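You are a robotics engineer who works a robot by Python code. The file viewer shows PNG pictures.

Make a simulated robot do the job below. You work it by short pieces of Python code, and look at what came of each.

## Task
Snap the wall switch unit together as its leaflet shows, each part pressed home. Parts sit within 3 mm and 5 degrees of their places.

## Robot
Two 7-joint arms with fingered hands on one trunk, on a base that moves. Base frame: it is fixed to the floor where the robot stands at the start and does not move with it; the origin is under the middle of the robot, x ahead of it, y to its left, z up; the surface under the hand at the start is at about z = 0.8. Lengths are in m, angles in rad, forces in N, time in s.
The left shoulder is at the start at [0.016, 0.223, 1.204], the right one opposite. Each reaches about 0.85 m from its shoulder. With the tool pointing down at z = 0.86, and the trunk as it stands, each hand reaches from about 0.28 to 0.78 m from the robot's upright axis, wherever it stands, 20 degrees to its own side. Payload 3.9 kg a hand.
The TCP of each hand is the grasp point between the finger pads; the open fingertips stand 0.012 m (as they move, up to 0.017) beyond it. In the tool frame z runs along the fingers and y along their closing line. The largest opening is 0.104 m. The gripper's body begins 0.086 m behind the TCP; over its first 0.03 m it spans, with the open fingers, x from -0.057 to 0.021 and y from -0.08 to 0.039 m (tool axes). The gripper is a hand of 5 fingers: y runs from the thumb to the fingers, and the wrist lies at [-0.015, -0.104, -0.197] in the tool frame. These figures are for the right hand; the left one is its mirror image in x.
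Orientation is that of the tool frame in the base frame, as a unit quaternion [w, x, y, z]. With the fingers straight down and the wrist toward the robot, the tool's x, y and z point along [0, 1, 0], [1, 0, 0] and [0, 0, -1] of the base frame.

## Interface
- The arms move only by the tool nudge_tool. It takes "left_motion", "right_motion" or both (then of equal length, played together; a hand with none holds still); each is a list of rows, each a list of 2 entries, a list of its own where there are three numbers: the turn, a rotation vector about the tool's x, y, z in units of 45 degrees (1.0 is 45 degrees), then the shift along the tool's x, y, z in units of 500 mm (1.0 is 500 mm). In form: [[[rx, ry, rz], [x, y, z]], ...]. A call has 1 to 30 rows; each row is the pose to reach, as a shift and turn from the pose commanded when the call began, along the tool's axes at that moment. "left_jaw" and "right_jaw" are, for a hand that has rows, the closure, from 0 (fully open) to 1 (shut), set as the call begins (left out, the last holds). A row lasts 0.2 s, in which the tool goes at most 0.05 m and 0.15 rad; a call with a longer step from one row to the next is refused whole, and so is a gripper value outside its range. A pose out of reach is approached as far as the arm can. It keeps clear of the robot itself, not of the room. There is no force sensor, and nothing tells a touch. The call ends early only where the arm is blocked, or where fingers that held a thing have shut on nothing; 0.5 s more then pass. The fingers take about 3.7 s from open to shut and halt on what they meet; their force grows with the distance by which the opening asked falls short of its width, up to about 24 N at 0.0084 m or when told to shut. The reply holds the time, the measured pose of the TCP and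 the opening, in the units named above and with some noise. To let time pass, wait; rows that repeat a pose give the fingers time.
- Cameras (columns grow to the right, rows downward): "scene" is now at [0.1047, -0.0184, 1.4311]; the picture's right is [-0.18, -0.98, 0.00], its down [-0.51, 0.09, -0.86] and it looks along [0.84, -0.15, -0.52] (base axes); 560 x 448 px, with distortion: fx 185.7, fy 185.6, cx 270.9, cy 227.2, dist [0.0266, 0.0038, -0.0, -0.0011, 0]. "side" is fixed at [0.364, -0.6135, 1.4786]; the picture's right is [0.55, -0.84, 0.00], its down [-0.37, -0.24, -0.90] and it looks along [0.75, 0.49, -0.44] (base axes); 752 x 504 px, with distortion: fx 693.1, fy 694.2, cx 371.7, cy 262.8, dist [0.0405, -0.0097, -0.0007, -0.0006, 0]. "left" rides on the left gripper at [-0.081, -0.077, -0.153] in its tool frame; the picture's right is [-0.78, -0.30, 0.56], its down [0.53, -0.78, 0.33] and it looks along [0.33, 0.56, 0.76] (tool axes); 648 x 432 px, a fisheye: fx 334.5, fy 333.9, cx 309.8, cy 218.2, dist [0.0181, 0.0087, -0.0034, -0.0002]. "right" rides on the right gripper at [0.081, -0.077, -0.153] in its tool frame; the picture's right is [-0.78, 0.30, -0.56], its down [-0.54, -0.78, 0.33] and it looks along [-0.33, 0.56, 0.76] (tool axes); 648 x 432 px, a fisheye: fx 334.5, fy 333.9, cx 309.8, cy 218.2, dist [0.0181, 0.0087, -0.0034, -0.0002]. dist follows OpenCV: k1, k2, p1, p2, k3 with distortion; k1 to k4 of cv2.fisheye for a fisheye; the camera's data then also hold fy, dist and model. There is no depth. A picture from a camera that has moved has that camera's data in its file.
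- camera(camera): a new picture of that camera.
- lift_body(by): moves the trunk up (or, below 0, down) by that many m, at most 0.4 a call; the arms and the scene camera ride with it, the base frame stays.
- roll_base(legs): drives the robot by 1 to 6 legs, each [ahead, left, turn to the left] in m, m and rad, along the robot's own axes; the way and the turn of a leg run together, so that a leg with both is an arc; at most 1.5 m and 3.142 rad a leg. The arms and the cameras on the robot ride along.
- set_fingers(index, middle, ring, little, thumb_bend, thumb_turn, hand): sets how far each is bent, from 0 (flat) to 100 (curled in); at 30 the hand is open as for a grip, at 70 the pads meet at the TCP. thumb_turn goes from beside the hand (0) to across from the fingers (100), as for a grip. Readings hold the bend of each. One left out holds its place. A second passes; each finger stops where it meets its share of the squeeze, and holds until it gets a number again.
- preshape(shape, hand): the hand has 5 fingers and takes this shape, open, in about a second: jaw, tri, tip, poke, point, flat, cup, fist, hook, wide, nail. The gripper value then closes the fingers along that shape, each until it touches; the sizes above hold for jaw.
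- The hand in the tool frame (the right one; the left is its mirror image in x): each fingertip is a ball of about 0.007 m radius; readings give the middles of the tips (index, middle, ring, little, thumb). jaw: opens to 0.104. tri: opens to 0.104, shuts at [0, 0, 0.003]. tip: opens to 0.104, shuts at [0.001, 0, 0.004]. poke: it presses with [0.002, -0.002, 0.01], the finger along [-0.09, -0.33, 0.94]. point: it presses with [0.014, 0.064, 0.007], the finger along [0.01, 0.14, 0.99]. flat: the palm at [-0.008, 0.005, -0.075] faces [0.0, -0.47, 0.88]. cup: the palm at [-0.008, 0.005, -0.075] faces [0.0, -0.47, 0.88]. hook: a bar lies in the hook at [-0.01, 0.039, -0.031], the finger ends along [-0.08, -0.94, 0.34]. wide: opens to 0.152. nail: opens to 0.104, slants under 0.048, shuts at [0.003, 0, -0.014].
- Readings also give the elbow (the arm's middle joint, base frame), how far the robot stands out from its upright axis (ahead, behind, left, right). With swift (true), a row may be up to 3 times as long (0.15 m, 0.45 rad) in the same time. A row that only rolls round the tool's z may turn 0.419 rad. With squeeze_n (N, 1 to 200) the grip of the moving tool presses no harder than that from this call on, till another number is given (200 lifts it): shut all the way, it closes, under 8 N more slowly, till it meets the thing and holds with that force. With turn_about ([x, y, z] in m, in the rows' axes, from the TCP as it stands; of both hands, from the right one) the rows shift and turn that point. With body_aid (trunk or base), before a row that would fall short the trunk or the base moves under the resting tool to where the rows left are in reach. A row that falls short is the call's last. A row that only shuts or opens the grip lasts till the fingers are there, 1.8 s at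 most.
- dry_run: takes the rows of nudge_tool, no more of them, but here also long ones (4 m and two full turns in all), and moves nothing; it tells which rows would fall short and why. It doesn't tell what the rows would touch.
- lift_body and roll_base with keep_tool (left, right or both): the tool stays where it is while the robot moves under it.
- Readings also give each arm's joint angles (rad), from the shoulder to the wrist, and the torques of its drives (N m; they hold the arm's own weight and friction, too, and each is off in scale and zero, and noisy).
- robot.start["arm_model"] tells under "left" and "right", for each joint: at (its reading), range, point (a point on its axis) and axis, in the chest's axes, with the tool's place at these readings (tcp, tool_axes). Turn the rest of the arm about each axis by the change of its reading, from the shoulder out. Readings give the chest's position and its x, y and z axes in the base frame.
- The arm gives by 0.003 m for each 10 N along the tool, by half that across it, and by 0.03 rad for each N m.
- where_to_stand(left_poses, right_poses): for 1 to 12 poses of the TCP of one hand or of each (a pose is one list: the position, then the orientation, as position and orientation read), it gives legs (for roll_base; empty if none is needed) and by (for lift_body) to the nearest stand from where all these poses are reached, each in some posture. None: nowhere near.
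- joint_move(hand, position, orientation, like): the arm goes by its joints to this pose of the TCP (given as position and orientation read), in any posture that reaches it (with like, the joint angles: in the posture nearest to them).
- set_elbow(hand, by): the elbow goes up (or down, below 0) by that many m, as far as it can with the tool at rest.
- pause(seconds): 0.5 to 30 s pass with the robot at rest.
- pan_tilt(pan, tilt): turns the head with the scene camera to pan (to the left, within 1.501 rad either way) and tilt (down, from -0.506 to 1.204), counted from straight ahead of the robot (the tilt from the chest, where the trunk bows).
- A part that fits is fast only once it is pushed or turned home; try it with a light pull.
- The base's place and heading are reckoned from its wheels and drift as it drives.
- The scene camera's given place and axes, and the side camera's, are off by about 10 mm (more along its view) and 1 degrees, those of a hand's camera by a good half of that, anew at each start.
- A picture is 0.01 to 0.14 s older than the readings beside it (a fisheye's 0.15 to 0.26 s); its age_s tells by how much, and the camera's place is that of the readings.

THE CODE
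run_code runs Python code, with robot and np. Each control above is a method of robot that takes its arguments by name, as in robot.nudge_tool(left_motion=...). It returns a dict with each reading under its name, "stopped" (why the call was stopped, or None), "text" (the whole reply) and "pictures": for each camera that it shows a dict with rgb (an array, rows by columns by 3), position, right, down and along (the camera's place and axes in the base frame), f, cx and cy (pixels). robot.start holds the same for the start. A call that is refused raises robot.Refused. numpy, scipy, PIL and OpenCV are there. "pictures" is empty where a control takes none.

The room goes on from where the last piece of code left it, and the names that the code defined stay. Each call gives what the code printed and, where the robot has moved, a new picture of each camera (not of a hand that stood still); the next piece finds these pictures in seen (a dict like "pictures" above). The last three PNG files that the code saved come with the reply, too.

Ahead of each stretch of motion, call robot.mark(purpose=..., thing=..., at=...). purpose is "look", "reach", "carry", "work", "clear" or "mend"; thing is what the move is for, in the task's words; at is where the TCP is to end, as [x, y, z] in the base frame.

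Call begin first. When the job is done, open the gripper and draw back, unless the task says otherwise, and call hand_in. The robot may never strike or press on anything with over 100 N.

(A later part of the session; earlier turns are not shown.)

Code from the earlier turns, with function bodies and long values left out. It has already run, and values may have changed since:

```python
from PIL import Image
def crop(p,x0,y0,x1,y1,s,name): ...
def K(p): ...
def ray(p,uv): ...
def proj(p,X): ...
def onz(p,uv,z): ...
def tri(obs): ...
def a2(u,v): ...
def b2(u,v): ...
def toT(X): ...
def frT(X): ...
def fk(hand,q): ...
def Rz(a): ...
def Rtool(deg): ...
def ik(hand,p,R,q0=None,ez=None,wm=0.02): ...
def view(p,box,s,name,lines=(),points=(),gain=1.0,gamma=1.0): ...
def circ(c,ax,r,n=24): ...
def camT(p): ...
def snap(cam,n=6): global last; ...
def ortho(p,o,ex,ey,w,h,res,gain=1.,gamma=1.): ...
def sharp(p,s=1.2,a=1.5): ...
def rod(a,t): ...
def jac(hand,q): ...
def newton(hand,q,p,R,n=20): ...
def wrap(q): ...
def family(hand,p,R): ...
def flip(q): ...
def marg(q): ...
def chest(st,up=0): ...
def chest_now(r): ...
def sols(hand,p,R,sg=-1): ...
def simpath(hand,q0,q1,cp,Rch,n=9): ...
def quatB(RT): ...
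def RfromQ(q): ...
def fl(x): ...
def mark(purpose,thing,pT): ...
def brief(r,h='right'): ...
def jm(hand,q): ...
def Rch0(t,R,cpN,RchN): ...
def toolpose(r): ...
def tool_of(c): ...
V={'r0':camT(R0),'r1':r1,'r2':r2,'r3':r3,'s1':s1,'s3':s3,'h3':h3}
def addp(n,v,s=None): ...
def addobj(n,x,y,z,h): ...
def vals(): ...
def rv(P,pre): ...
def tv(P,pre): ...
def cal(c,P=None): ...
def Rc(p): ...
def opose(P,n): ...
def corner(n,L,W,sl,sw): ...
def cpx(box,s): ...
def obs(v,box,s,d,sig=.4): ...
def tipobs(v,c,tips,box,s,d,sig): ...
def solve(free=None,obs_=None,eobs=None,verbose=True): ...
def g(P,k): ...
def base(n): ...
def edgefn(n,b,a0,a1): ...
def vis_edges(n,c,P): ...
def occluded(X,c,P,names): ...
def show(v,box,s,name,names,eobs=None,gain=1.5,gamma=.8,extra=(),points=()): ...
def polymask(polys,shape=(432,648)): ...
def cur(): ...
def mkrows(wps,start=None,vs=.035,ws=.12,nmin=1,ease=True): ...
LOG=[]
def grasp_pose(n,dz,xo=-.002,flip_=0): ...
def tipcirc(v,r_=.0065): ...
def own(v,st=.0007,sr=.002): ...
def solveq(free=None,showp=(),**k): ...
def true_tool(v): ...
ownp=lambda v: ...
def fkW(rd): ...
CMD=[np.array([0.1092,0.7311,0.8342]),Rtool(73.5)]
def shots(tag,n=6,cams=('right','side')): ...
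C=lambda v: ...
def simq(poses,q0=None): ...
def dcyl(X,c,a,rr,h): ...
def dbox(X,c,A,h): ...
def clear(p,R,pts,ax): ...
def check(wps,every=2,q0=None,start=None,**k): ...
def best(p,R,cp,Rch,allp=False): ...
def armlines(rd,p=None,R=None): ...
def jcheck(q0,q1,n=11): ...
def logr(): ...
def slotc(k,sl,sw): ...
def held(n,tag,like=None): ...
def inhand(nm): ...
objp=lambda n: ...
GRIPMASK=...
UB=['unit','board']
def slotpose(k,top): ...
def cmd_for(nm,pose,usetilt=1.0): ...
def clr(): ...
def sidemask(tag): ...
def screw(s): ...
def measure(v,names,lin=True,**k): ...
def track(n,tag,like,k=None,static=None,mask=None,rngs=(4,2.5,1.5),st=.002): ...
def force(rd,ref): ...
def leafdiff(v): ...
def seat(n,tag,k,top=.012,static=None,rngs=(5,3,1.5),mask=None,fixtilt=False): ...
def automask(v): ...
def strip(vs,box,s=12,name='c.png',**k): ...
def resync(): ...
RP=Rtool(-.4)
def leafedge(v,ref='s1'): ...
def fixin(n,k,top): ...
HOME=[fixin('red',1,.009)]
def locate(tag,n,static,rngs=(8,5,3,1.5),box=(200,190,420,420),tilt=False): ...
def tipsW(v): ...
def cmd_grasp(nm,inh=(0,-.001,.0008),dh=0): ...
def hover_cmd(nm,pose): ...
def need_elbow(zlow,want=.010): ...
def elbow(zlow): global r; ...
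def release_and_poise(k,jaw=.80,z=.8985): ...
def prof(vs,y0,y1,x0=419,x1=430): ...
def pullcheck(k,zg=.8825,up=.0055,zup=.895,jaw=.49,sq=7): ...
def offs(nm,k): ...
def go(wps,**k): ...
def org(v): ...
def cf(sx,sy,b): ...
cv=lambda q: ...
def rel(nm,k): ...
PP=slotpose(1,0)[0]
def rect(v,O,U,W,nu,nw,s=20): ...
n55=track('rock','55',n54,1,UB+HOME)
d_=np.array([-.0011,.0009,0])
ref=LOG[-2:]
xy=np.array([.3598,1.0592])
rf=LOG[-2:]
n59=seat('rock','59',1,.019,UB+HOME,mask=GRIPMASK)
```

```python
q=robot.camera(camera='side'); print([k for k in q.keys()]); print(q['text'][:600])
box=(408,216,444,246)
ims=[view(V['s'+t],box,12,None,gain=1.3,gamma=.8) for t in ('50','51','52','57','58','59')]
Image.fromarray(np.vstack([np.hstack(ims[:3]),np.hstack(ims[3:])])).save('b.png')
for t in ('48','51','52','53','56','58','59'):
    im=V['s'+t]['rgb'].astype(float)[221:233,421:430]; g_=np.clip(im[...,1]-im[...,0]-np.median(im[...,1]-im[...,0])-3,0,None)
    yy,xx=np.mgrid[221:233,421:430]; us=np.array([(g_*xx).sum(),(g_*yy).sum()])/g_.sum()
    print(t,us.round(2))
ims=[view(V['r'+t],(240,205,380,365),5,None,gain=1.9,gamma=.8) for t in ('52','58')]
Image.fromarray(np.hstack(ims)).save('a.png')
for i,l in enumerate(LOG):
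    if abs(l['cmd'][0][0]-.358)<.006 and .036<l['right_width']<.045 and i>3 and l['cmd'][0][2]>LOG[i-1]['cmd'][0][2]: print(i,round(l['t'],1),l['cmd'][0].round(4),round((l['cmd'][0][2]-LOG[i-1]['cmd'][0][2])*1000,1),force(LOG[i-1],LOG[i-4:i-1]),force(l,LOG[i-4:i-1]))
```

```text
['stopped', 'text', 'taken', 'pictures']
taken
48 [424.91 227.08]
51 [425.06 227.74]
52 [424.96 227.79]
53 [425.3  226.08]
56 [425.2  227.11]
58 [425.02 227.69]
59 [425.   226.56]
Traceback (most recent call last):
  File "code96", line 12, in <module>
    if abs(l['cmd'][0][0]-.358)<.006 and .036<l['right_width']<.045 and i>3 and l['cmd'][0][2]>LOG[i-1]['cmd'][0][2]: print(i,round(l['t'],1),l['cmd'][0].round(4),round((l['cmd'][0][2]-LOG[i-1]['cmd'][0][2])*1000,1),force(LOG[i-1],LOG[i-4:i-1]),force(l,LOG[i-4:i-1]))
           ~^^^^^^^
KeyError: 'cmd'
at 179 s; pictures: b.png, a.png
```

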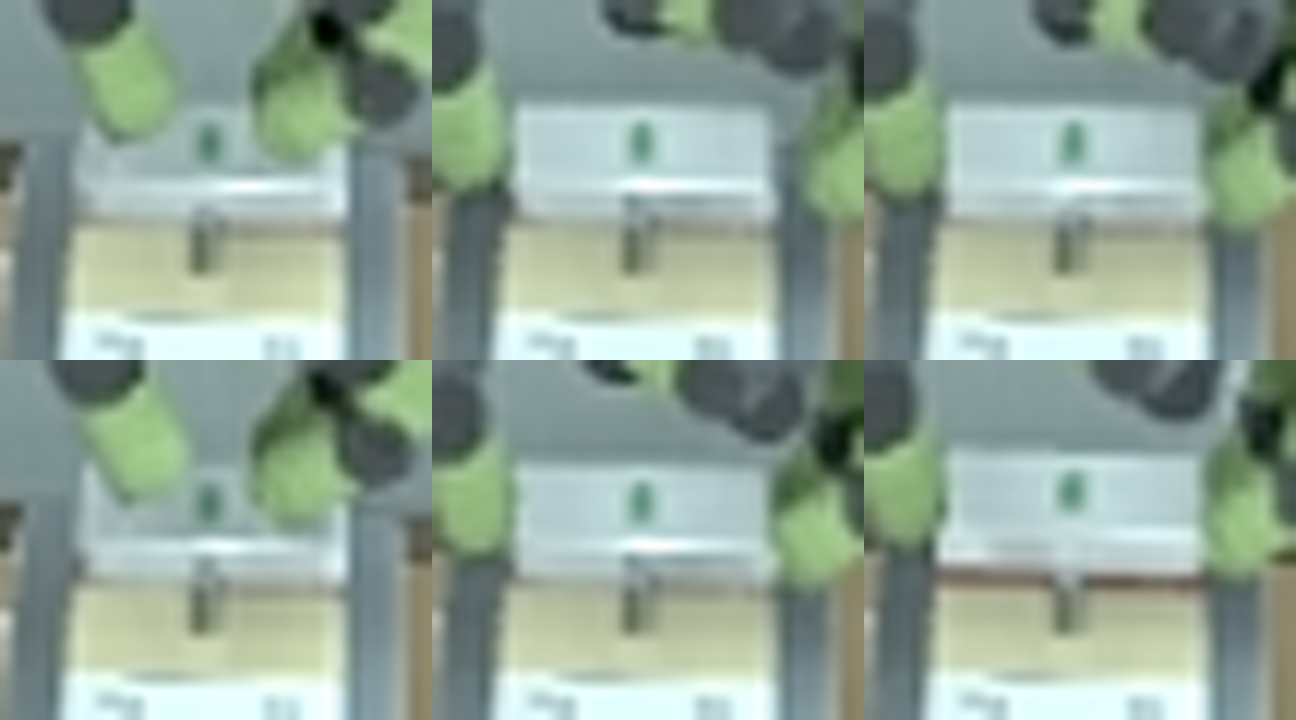

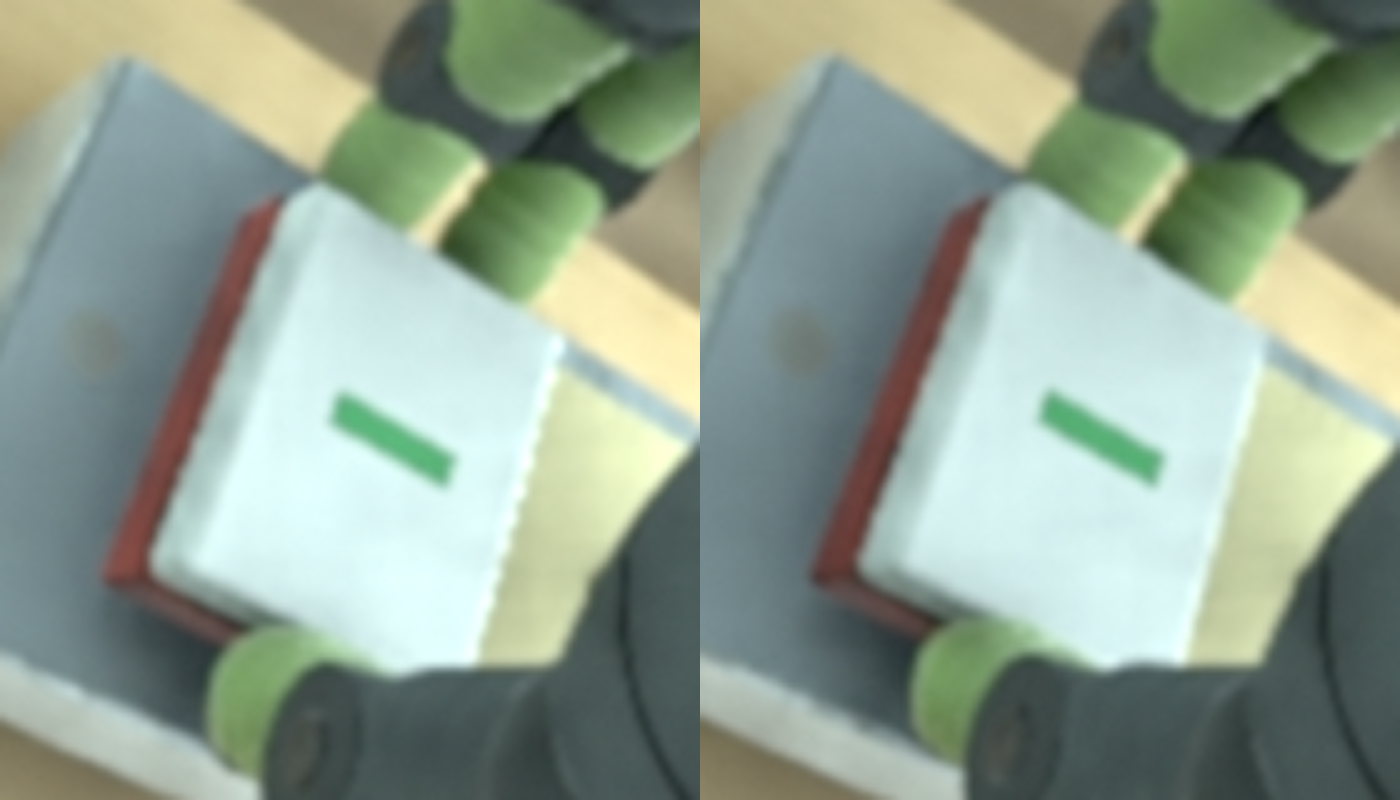

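```python
p0=CMD[0].copy()
mark('mend','rocker',p0+[0,0,-.003])
go([(p0+[0,0,.016],RP)],nmin=3)
go([(p0+[.0003,.0002,.0035],RP)],nmin=3); ref=LOG[-1]; print(clr())
shots('60'); n60=track('rock','60',n59,1,UB+HOME)
```

```text
t 180.8 stop None | right [0.3599 1.0584 0.9034] ypr [-0.23 -0.11 -0.03] w 0.0413 bend [55.0, 55.0, 100.0, 100.0, 54.0, 100.0] 
  q [1.63, 0.319, -2.103, 0.93, 1.227, -1.009, 1.473] elb [0.118 0.795 1.209] tq [19.32, 3.0, 5.48, -2.51, -0.45, 0.31, 0.15] chest [-0.3507  0.8479  1.2062]
  rows 3 cmd [0.3598 1.0592 0.9068] cam err [-0.7 -0.3 -3.1] read err [ 0.1 -0.8 -3.4] deg [-0.09 -0.01  0.12] 
  tips [[0.008, 0.0267, 0.0041], [-0.0086, 0.0266, 0.0043], [0.0003, -0.0297, 0.0022]]
t 181.7 stop None | right [0.359  1.0588 0.8911] ypr [-0.34 -0.11 -0.03] w 0.0413 bend [55.0, 55.0, 100.0, 100.0, 54.0, 100.0] 
  q [1.62, 0.305, -2.14, 0.913, 1.243, -0.979, 1.487] elb [0.115 0.801 1.205] tq [19.04, 2.46, 5.11, -2.54, -0.6, 0.28, 0.22] chest [-0.3508  0.8481  1.2064]
  rows 3 cmd [0.3601 1.0594 0.8943] cam err [-1.5  0.1 -3.6] read err [-1.1 -0.6 -3.2] deg [0.04 0.02 0.01] 
  tips [[0.008, 0.0267, 0.0041], [-0.0086, 0.0266, 0.0043], [0.0003, -0.0297, 0.0022]]
(np.float64(0.018), 'fore')
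{'s60_e': 0.09, 'r60_e': 0.4} true-cmd [-0.7 -0.3 -2.3]
rock@60 top rel [ 0.62 -0.96 26.34] bottom rel [ 0.31 -0.88 12.35] ypr [-0.31  1.25  0.3 ] inhand [-0.31 -0.64 -0.53]
at 182 s; pictures: scene, right, side, a.png, b.png
```

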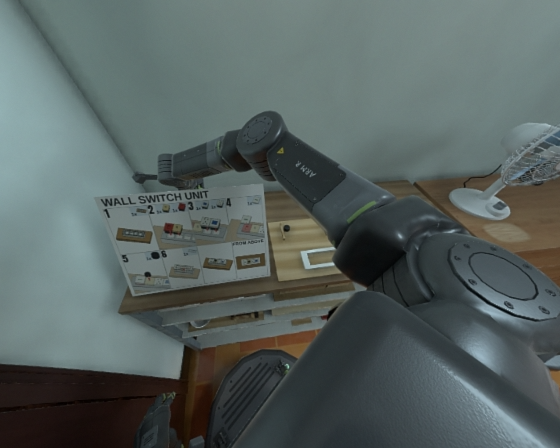

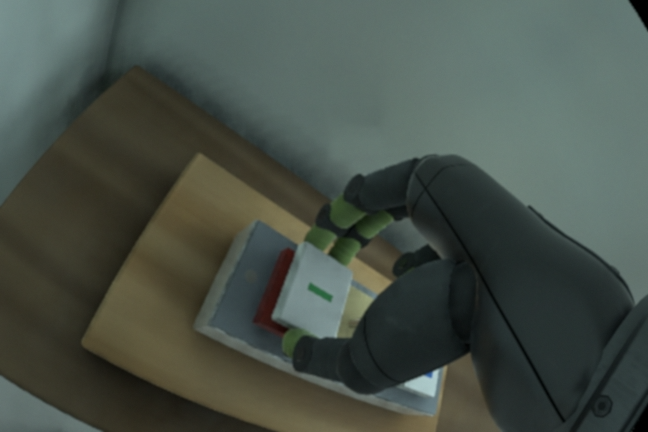

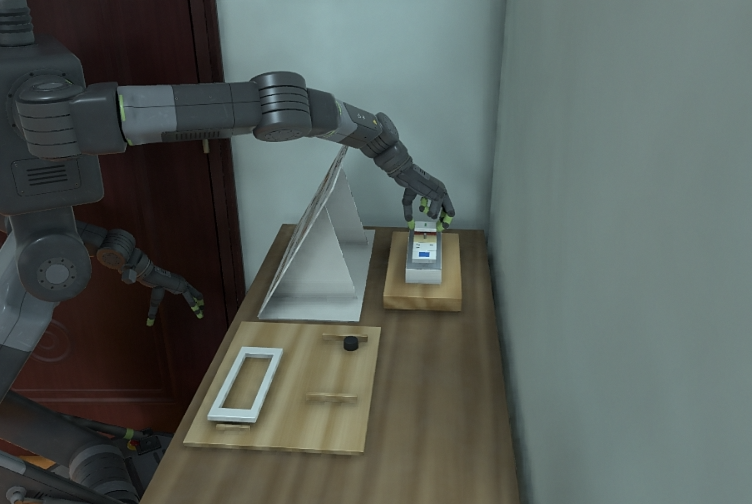

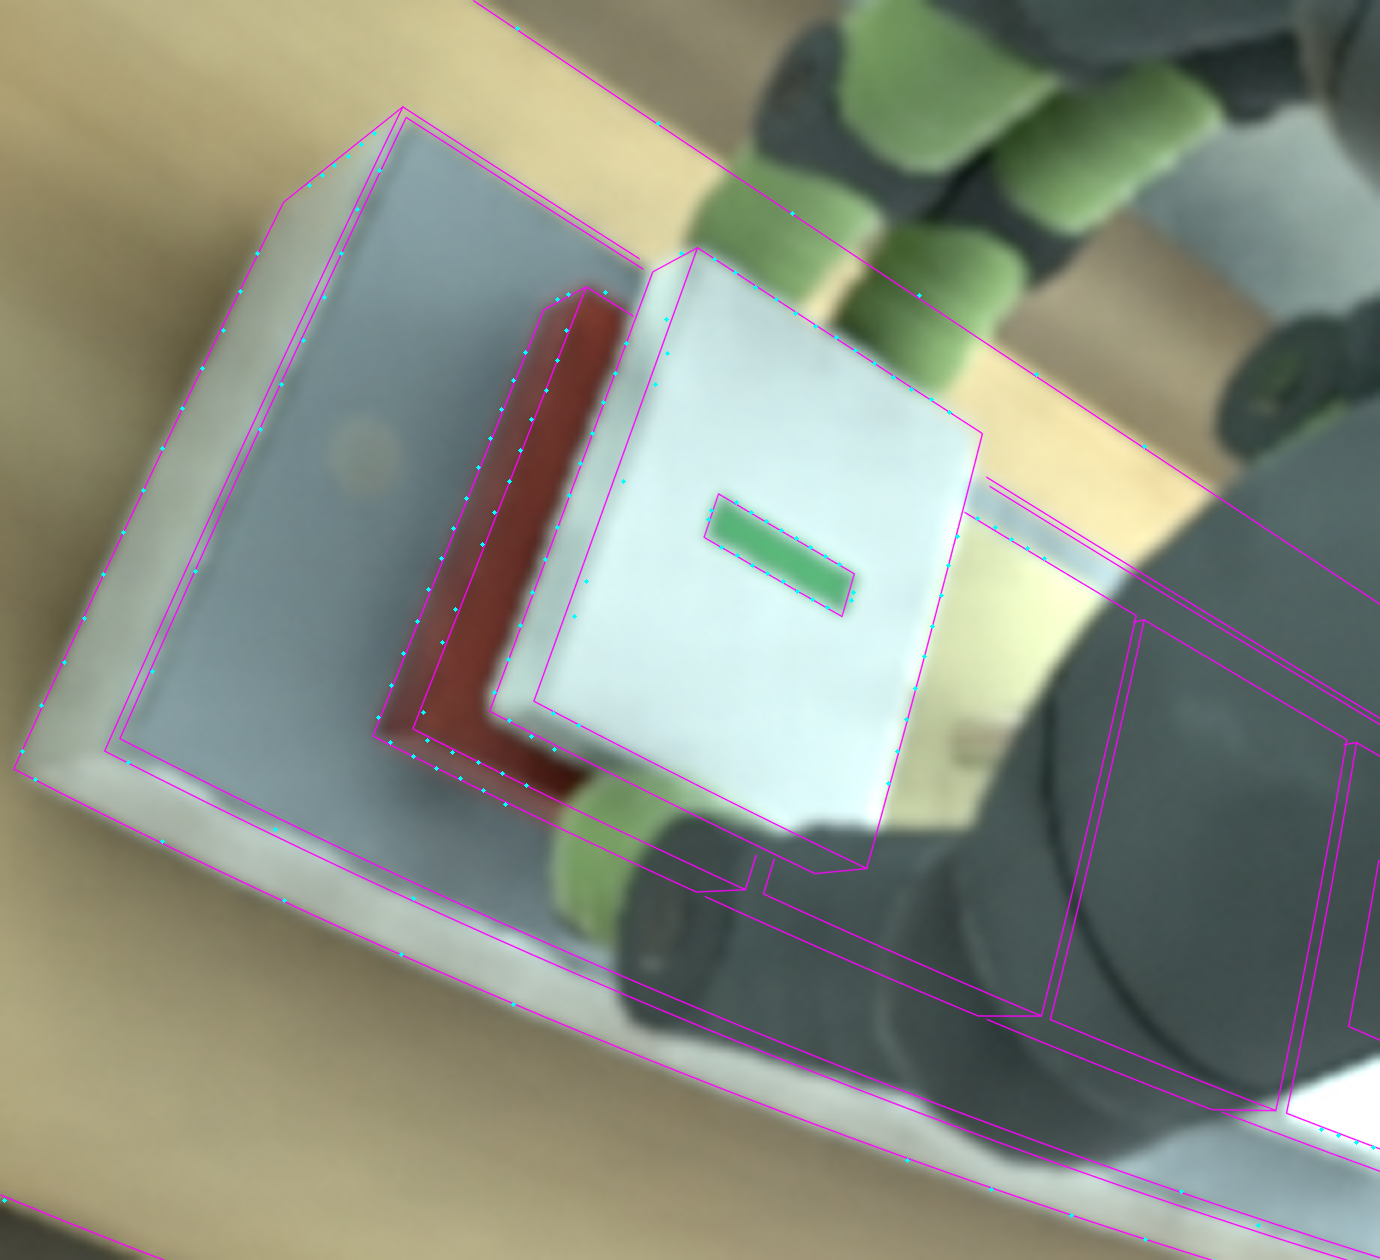

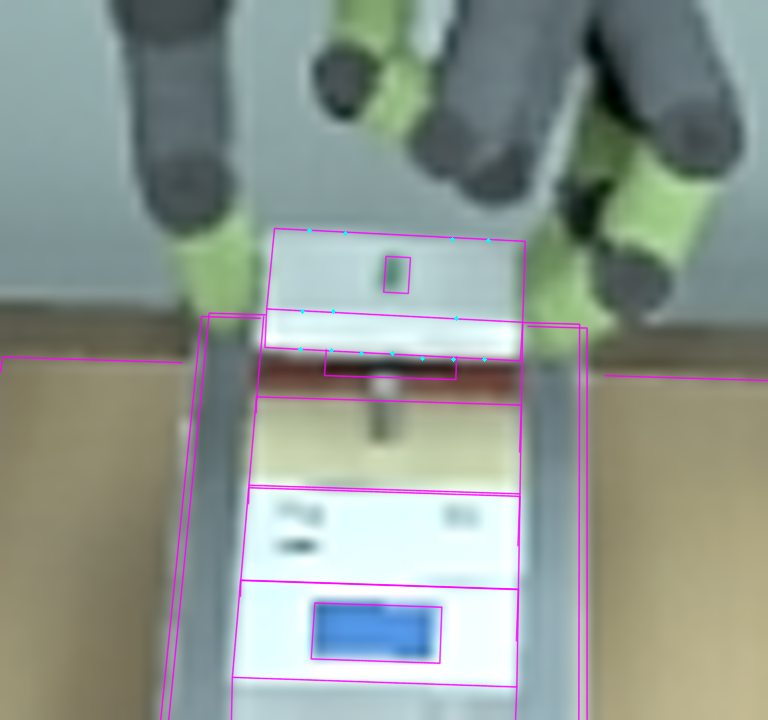

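```python
d_=np.array([-.0002,.0012,0])
go([(CMD[0]+d_+[0,0,-.0012],CMD[1]),(CMD[0]+d_+[0,0,-.0068],CMD[1])],vs=.002)
print('F',force(LOG[-1],ref),clr())
shots('61'); n61=track('rock','61',n60,1,UB+HOME)
```

```text
t 183.0 stop None | right [0.3593 1.0602 0.8838] ypr [-0.23 -0.03  0.11] w 0.0421 bend [55.0, 55.0, 100.0, 100.0, 54.0, 100.0] 
  q [1.604, 0.297, -2.136, 0.894, 1.237, -0.97, 1.487] elb [0.116 0.806 1.198] tq [18.89, 2.48, 5.13, -2.49, -0.44, 0.33, 0.16] chest [-0.3508  0.8479  1.2064]
  rows 5 cmd [0.3599 1.0606 0.8875] cam err [-0.7 -0.8 -2.2] read err [-0.6 -0.4 -3.7] deg [-0.12 -0.03 -0.05] 
  tips [[0.0086, 0.027, 0.0041], [-0.0086, 0.0266, 0.0043], [-0.0011, -0.0304, 0.0037]]
F [ 0.4 -0.1  0.2] (np.float64(0.013), 'fore')
{'s61_e': 0.4, 'r61_e': 0.34} true-cmd [-1.4  1.  -2.3]
rock@61 top rel [-0.02  0.52 19.68] bottom rel [-0.41  0.43  5.69] ypr [ 0.24  1.59 -0.38] inhand [-1.27 -0.45 -0.7 ]
at 183 s; pictures: scene, right, side, a.png, b.png
```

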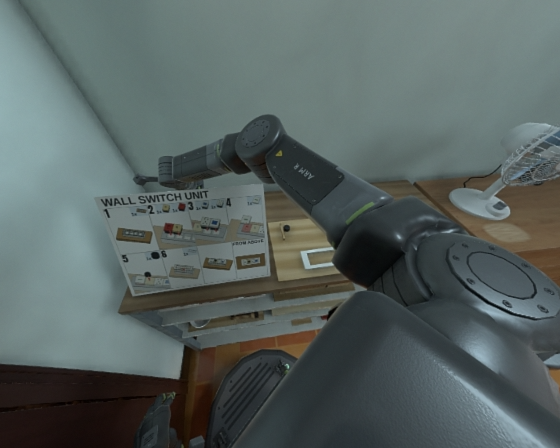

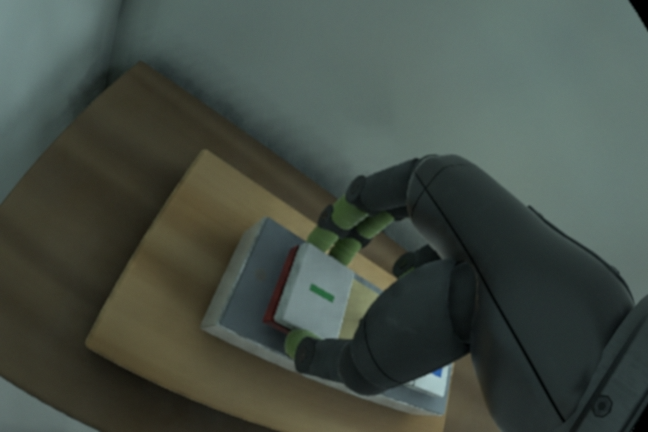

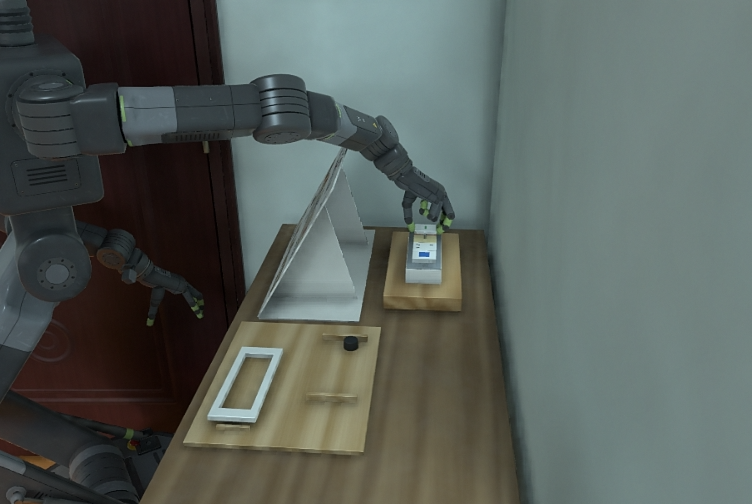

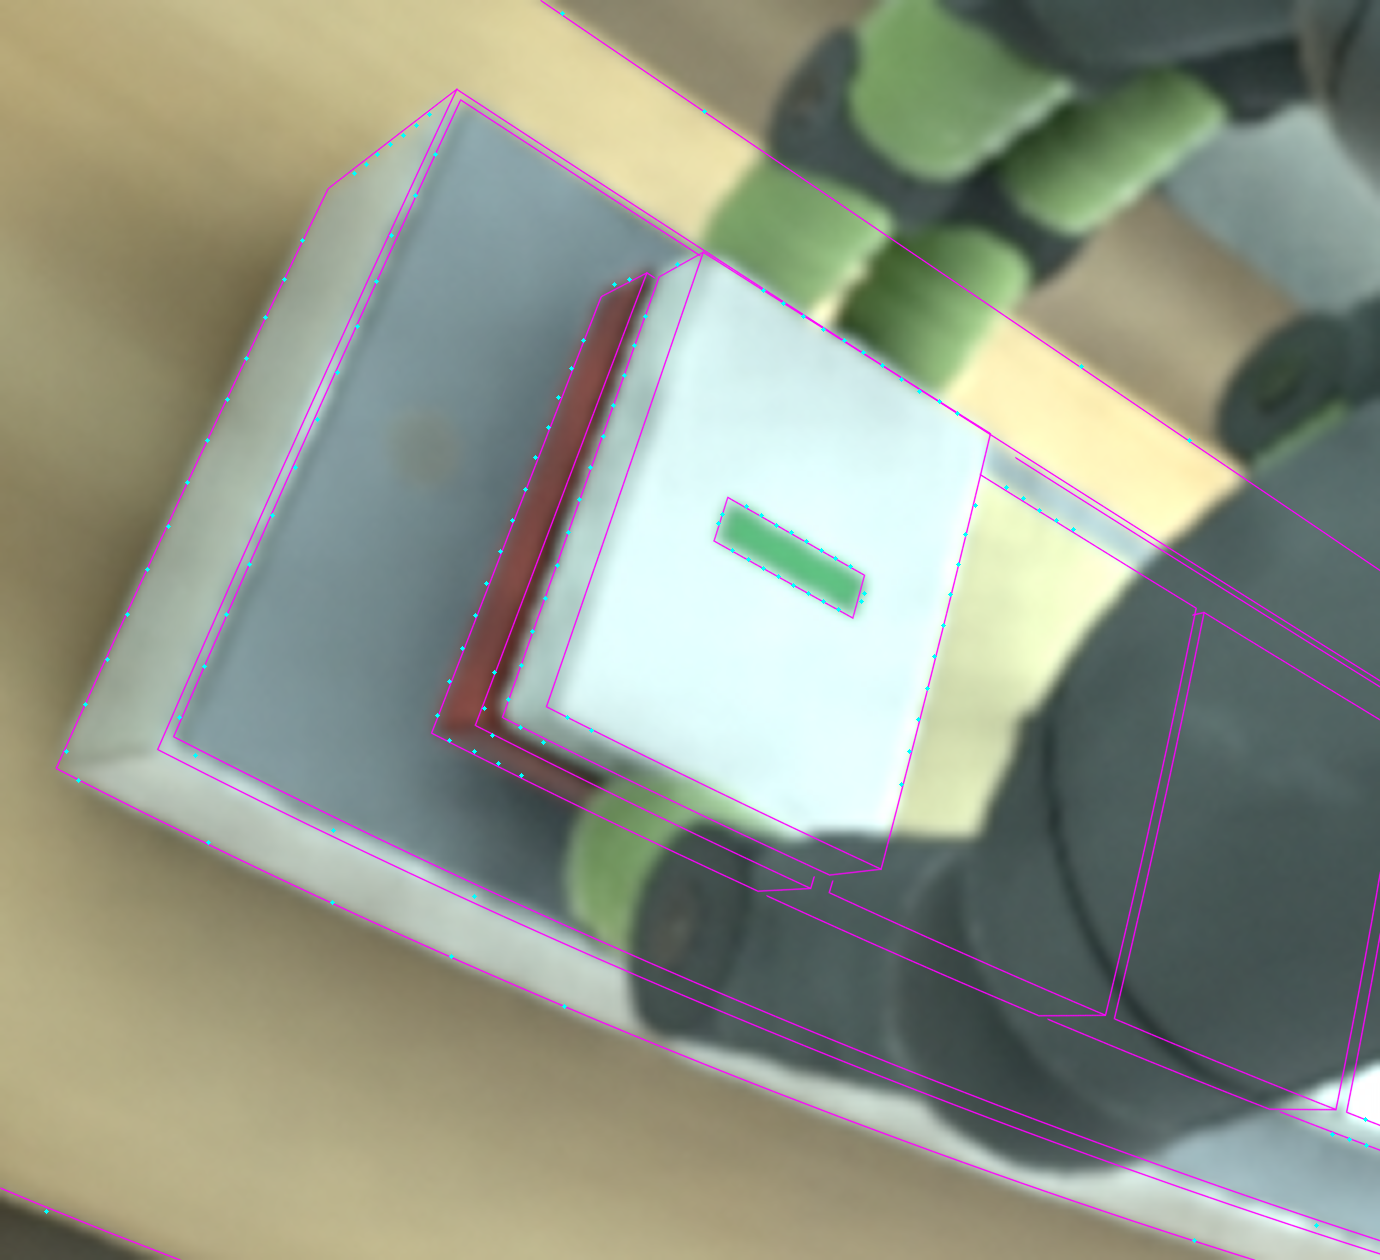

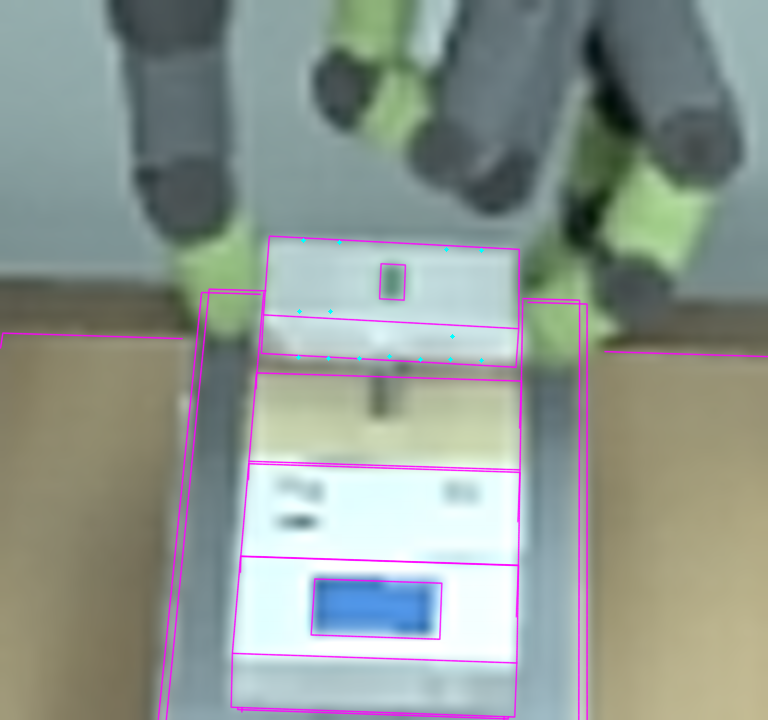

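```python
mark('work','rocker',np.r_[slotpose(1,0)[0][:2],.884])
go([tuple(CMD)],jaw=.49,sq=200)
go([([PP[0]+.0018,PP[1]-.0004,.9055],RP)],nmin=2)
go([tuple(CMD)],jaw=.90)
ref=LOG[-2:]
go([(np.r_[CMD[0][:2],.8838],RP)],vs=.004)
print('F',force(LOG[-1],ref),clr())
shots('62'); n62=seat('rock','62',1,.0187,UB+HOME)
xy=np.array([.3593,1.0590])
go([(np.r_[xy,.904],RP)],nmin=2)
go([tuple(CMD)],jaw=.50)
rf=LOG[-2:]
go([(np.r_[xy,.8885],RP)],nmin=3)
shots('63'); n63=seat('rock','63',1,.0187,UB+HOME)
```

```text
t 184.6 stop None | right [0.3593 1.0601 0.8835] ypr [-0.23 -0.03  0.11] w 0.0527 bend [50.0, 50.0, 96.0, 98.0, 50.0, 100.0] 
  q [1.604, 0.297, -2.136, 0.894, 1.237, -0.97, 1.487] elb [0.116 0.806 1.198] tq [19.47, 2.55, 5.11, -2.76, -0.51, 0.34, 0.18] chest [-0.3507  0.8479  1.2064]
  rows 1 cmd [0.3599 1.0606 0.8875] cam err [-0.7 -0.9 -2.5] read err [-0.6 -0.5 -4. ] deg [-0.13 -0.01 -0.06] 
  tips [[0.0088, 0.0332, 0.0043], [-0.0091, 0.0328, 0.0036], [0.0, -0.0345, 0.0024]]
t 185.4 stop None | right [0.3577 1.0588 0.9036] ypr [-0.46 -0.11 -0.03] w 0.0527 bend [50.0, 50.0, 95.0, 96.0, 50.0, 100.0] 
  q [1.641, 0.316, -2.124, 0.937, 1.239, -1.002, 1.484] elb [0.119 0.796 1.211] tq [19.35, 2.56, 5.62, -2.63, -0.42, 0.27, 0.14] chest [-0.3508  0.8478  1.2064]
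  rows 2 cmd [0.3599 1.0594 0.9055] cam err [-1.9 -0.1 -1.6] read err [-2.2 -0.6 -1.9] deg [-0.1  -0.08  0.05] 
  tips [[0.0088, 0.0332, 0.0043], [-0.0091, 0.0328, 0.0036], [0.0, -0.0345, 0.0024]]
t 186.7 stop None | right [0.3577 1.0591 0.9031] ypr [-0.23 -0.11 -0.03] w 0.0103 bend [66.0, 66.0, 95.0, 96.0, 66.0, 100.0] 
  q [1.639, 0.316, -2.124, 0.935, 1.241, -1.002, 1.482] elb [0.118 0.797 1.21 ] tq [19.28, 2.41, 5.37, -2.7, -0.5, 0.33, 0.19] chest [-0.3507  0.8479  1.2064]
  rows 1 cmd [0.3599 1.0594 0.9055] cam err [-2.   0.2 -2.1] read err [-2.3 -0.3 -2.4] deg [-0.12 -0.03  0.08] 
  tips [[0.0089, 0.0133, 0.004], [-0.0091, 0.0123, 0.0036], [0.0, -0.0127, 0.0033]]
t 188.8 stop None | right [0.3603 1.0609 0.8955] ypr [-0.23 -0.36  0.5 ] w 0.0134 bend [67.0, 67.0, 95.0, 96.0, 64.0, 100.0] 
  q [1.604, 0.297, -2.107, 0.878, 1.236, -0.981, 1.461] elb [0.116 0.802 1.201] tq [5.39, 2.89, 0.73, 0.4, 0.85, 0.08, 0.07] chest [-0.3553  0.846   1.2056]
  rows 7 cmd [0.3599 1.0594 0.8838] cam err [-1.4  2.2 12.4] read err [ 0.4  1.5 11.7] deg [ 0.46 -0.18  0.02] 
  tips [[0.009, 0.0115, 0.0037], [-0.0091, 0.0123, 0.0036], [-0.002, -0.0142, 0.002]]
F [-3.6 -1.4 23.1] (np.float64(0.018), 'fore')
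{'r62_e': 0.36, 's62_e': 0.17} true-cmd [-0.4  3.8 12.3]
rock@62 top rel [-0.52  0.87 19.25] bottom rel [-0.34  0.62  5.26] ypr [ 0.46 -0.72 -1.04] inhand [-2.64 -1.94 10.66]
t 189.9 stop stopped in row 2 (right hand): the held thing left the tool; the commanded pose is now the measured one | right [0.3598 1.0578 0.901 ] ypr [-0.23 -0.14  0.08] w 0.009 bend [65.0, 66.0, 95.0, 96.0, 67.0, 100.0] 
  q [1.625, 0.319, -2.105, 0.925, 1.225, -1.005, 1.475] elb [0.116 0.796 1.207] tq [19.26, 2.14, 5.15, -2.77, -0.55, 0.4, 0.23] chest [-0.3514  0.8463  1.2055]
  rows 2 cmd [0.3593 1.059  0.904 ] cam err [ 0.8 -0.2 -3.4] read err [ 0.5 -1.2 -3. ] deg [-0.07 -0.    0.02] 
  tips [[0.0096, 0.0125, 0.0042], [-0.0091, 0.0123, 0.0036], [0.0014, -0.0138, 0.0024]]
t: 189.9
left_position: [1.3299, 0.5923, 0.5988]
left_orientation: [0.001, 0.896, 0.443, -0.004]
left_width: 0.1037
left_shape: jaw
left_bend: [30.0, 30.0, 30.0, 30.0, 30.0, 97.0]
left_fingertips: [[-0.0058, 0.0579, 0.0032], [0.0112, 0.0595, 0.004], [0.0282, 0.0594, 0.0], [0.0428, 0.0569, -0.0192], [-0.0005, -0.0592, 0.002]]
left_joint angles: [-0.504, 0.349, -0.398, 1.803, -0.239, -0.593, 0.527]
left_joint torques: [-0.55, 0.05, 0.15, 4.63, 0.02, 0.84, -0.2]
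left_elbow: [1.0998, 0.8904, 0.9266]
right_position: [1.5579, 0.0239, 0.901]
right_orientation: [0.001, 0.971, 0.24, 0.001]
right_width: 0.009
right_shape: tri
right_bend: [65.0, 66.0, 95.0, 96.0, 67.0, 100.0]
right_fingertips: [[0.0096, 0.0125, 0.0042], [-0.0091, 0.0123, 0.0036], [-0.025, -0.0065, -0.0559], [-0.0367, -0.0071, -0.0616], [0.0014, -0.0138, 0.0024]]
right_joint angles: [1.625, 0.319, -2.105, 0.925, 1.225, -1.005, 1.475]
right_joint torques: [19.26, 2.14, 5.15, -2.77, -0.55, 0.4, 0.23]
right_elbow: [1.2126, 0.1164, 1.2068]
right joints allow a turn about the tool's z of: [0.524, -1.396]
trunk travel left (down, up): [-0.32, 0.071]
robot x, y, heading: [1.0598, 0.5411, -0.476]
stands out: [0.723, 0.355, 0.399, 0.388]
chest position: [1.0372, 0.5526, 1.2055]
chest axes: [[0.8884, -0.4587, -0.0198], [0.4587, 0.8886, -0.0002], [0.0177, -0.0089, 0.9998]]
head pan, tilt: [-0.749, 0.85]
stopped in row 2 (right hand): the held thing left the tool; the commanded pose is now the measured one
t 191.0 stop None | right [0.36   1.0578 0.9008] ypr [-0.23 -0.14  0.08] w 0.0501 bend [50.0, 50.0, 95.0, 96.0, 50.0, 100.0] 
  q [1.625, 0.318, -2.105, 0.925, 1.225, -1.004, 1.475] elb [0.116 0.796 1.207] tq [19.08, 2.48, 5.36, -2.64, -0.51, 0.37, 0.18] chest [-0.3512  0.8462  1.2056]
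  rows 1 cmd [0.3593 1.059  0.904 ] cam err [ 0.9 -0.2 -3.6] read err [ 0.7 -1.2 -3.2] deg [-0.07  0.    0.02] 
  tips [[0.0094, 0.0319, 0.0031], [-0.0091, 0.0327, 0.0032], [-0.0006, -0.0341, 0.0022]]
t 191.9 stop None | right [0.3597 1.0564 0.8845] ypr [-0.23 -0.03  0.11] w 0.0501 bend [50.0, 50.0, 95.0, 96.0, 50.0, 100.0] 
  q [1.593, 0.311, -2.103, 0.902, 1.211, -0.984, 1.48] elb [0.118 0.799 1.194] tq [19.17, 2.21, 5.29, -2.71, -0.59, 0.43, 0.23] chest [-0.3511  0.8463  1.2056]
  rows 3 cmd [0.3593 1.059  0.8885] cam err [ 1.  -0.1 -4. ] read err [ 0.4 -2.6 -4. ] deg [ 0.06 -0.01  0.04] 
  tips [[0.0094, 0.0319, 0.0031], [-0.0091, 0.0327, 0.0032], [-0.0006, -0.0341, 0.0022]]
{'s63_e': 0.62, 'r63_e': 0.43} true-cmd [-0.1 -0.2 -0.5]
rock@63 top rel [-0.23  0.54 18.65] bottom rel [-0.21  0.46  4.65] ypr [ 0.21 -0.07 -0.33] inhand [ 1.5  -1.38  3.15]
at 192 s; pictures: scene, right, side, a.png, b.png
```

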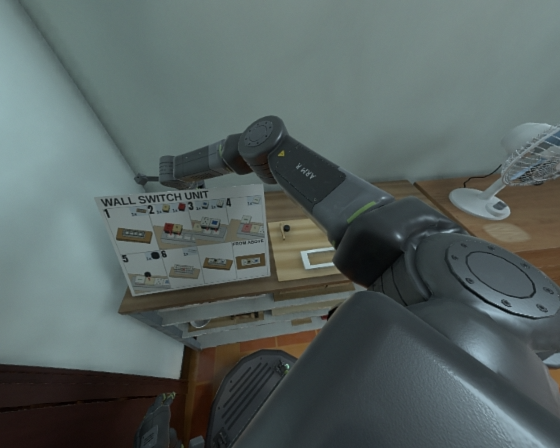

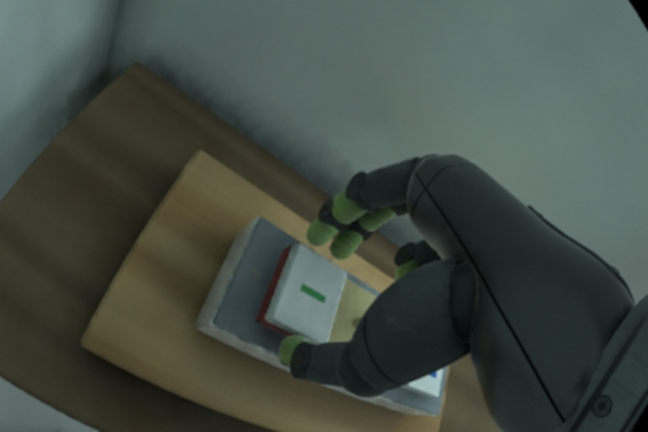

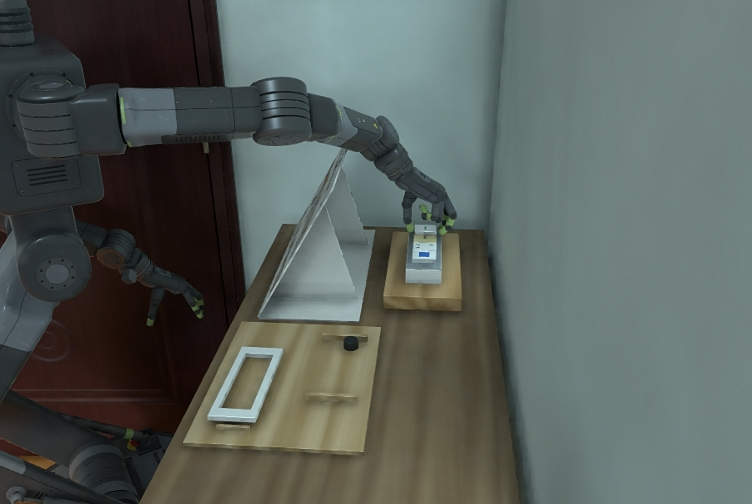

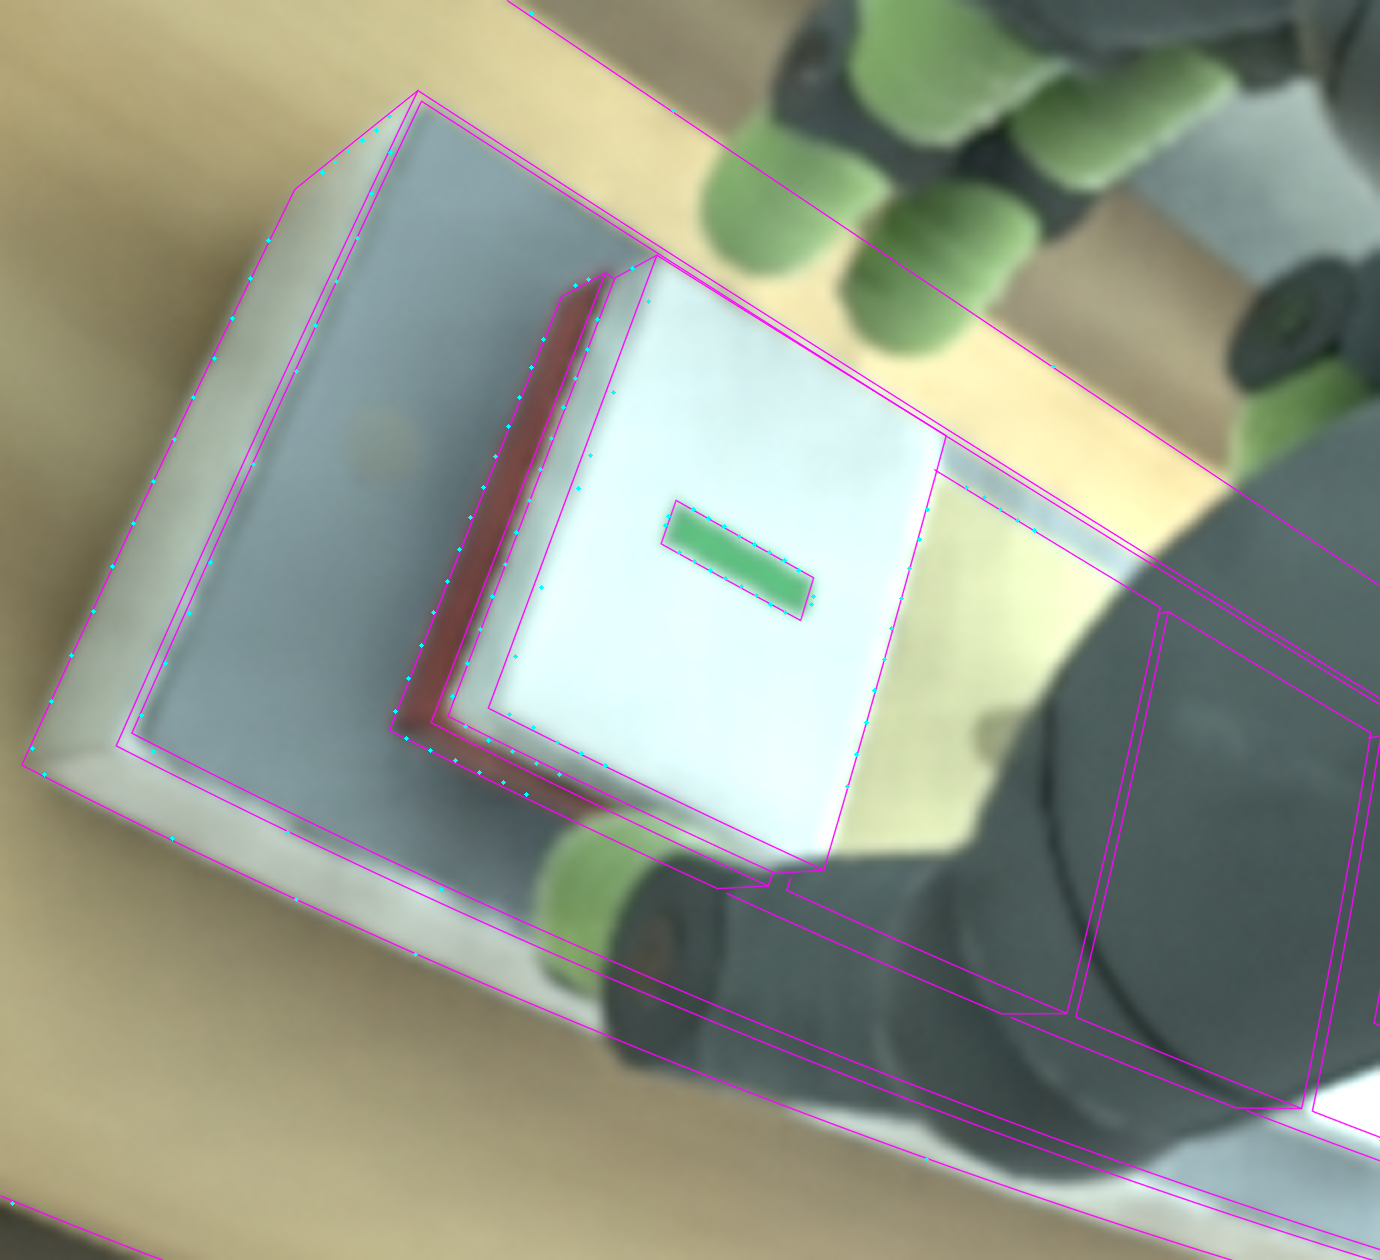

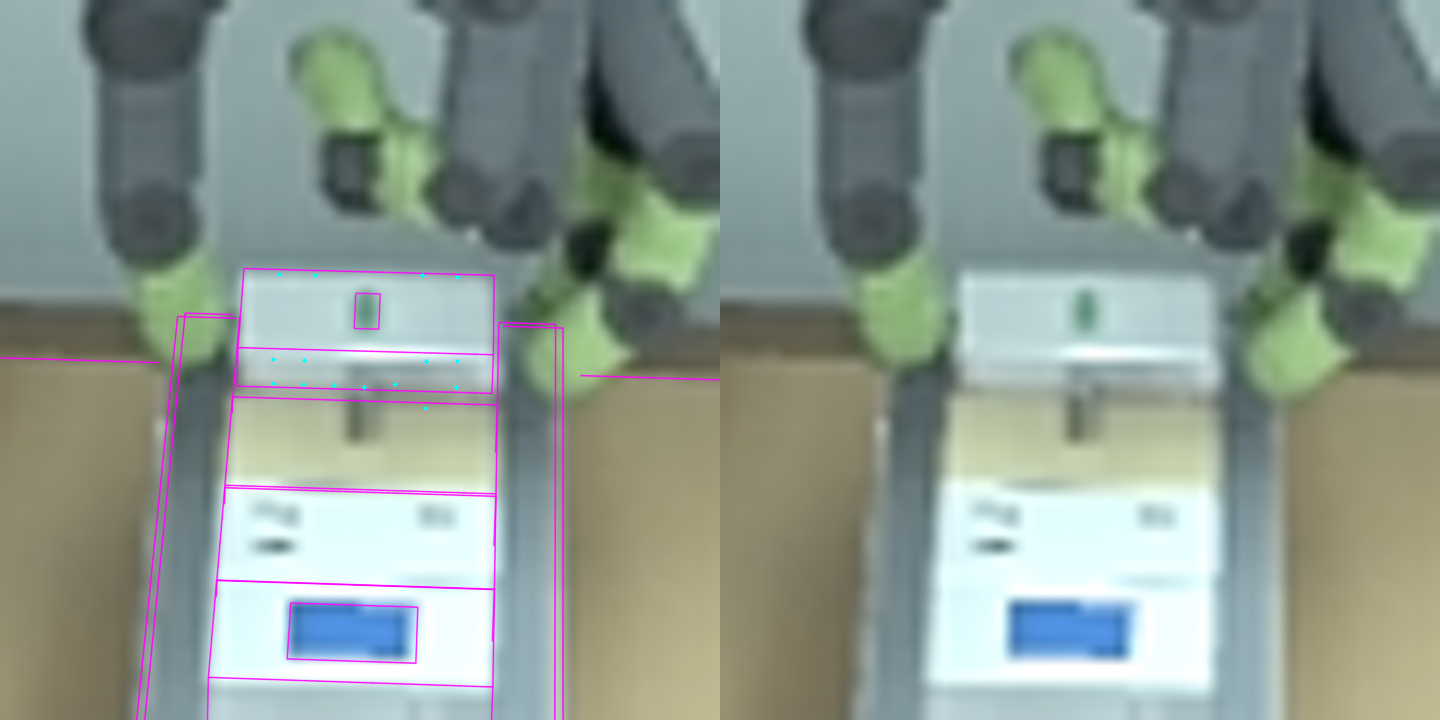

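```python
rf=LOG[-3:]
mark('work','rocker',CMD[0]+[0,0,.0015])
go([tuple(CMD)],jaw=1.0,sq=3)
print('F',force(LOG[-1],rf))
shots('64'); n64=seat('rock','64',1,.0187,UB+HOME,mask=GRIPMASK)
```

```text
t 193.2 stop None | right [0.3595 1.0567 0.8848] ypr [-0.34 -0.11 -0.03] w 0.0412 bend [55.0, 54.0, 98.0, 99.0, 53.0, 100.0] 
  q [1.593, 0.311, -2.103, 0.904, 1.21, -0.986, 1.482] elb [0.12  0.797 1.196] tq [19.72, 2.61, 5.4, -2.62, -0.49, 0.34, 0.14] chest [-0.3511  0.8462  1.2056]
  rows 1 cmd [0.3593 1.059  0.8885] cam err [ 0.8  0.2 -3.7] read err [ 0.2 -2.3 -3.7] deg [ 0.07 -0.04  0.03] 
  tips [[0.0094, 0.0266, 0.0042], [-0.0088, 0.0275, 0.0047], [0.0003, -0.0315, 0.0031]]
F [ 0.8  0.6 -1.1]
{'s64_e': 0.55, 'r64_e': 0.43} true-cmd [-0.1  0.2 -3.1]
rock@64 top rel [-0.19  0.62 18.77] bottom rel [-0.16  0.57  4.77] ypr [ 0.42 -0.1  -0.21] inhand [ 1.23 -1.27  0.45]
at 193 s; pictures: scene, right, side, a.png, b.png
```

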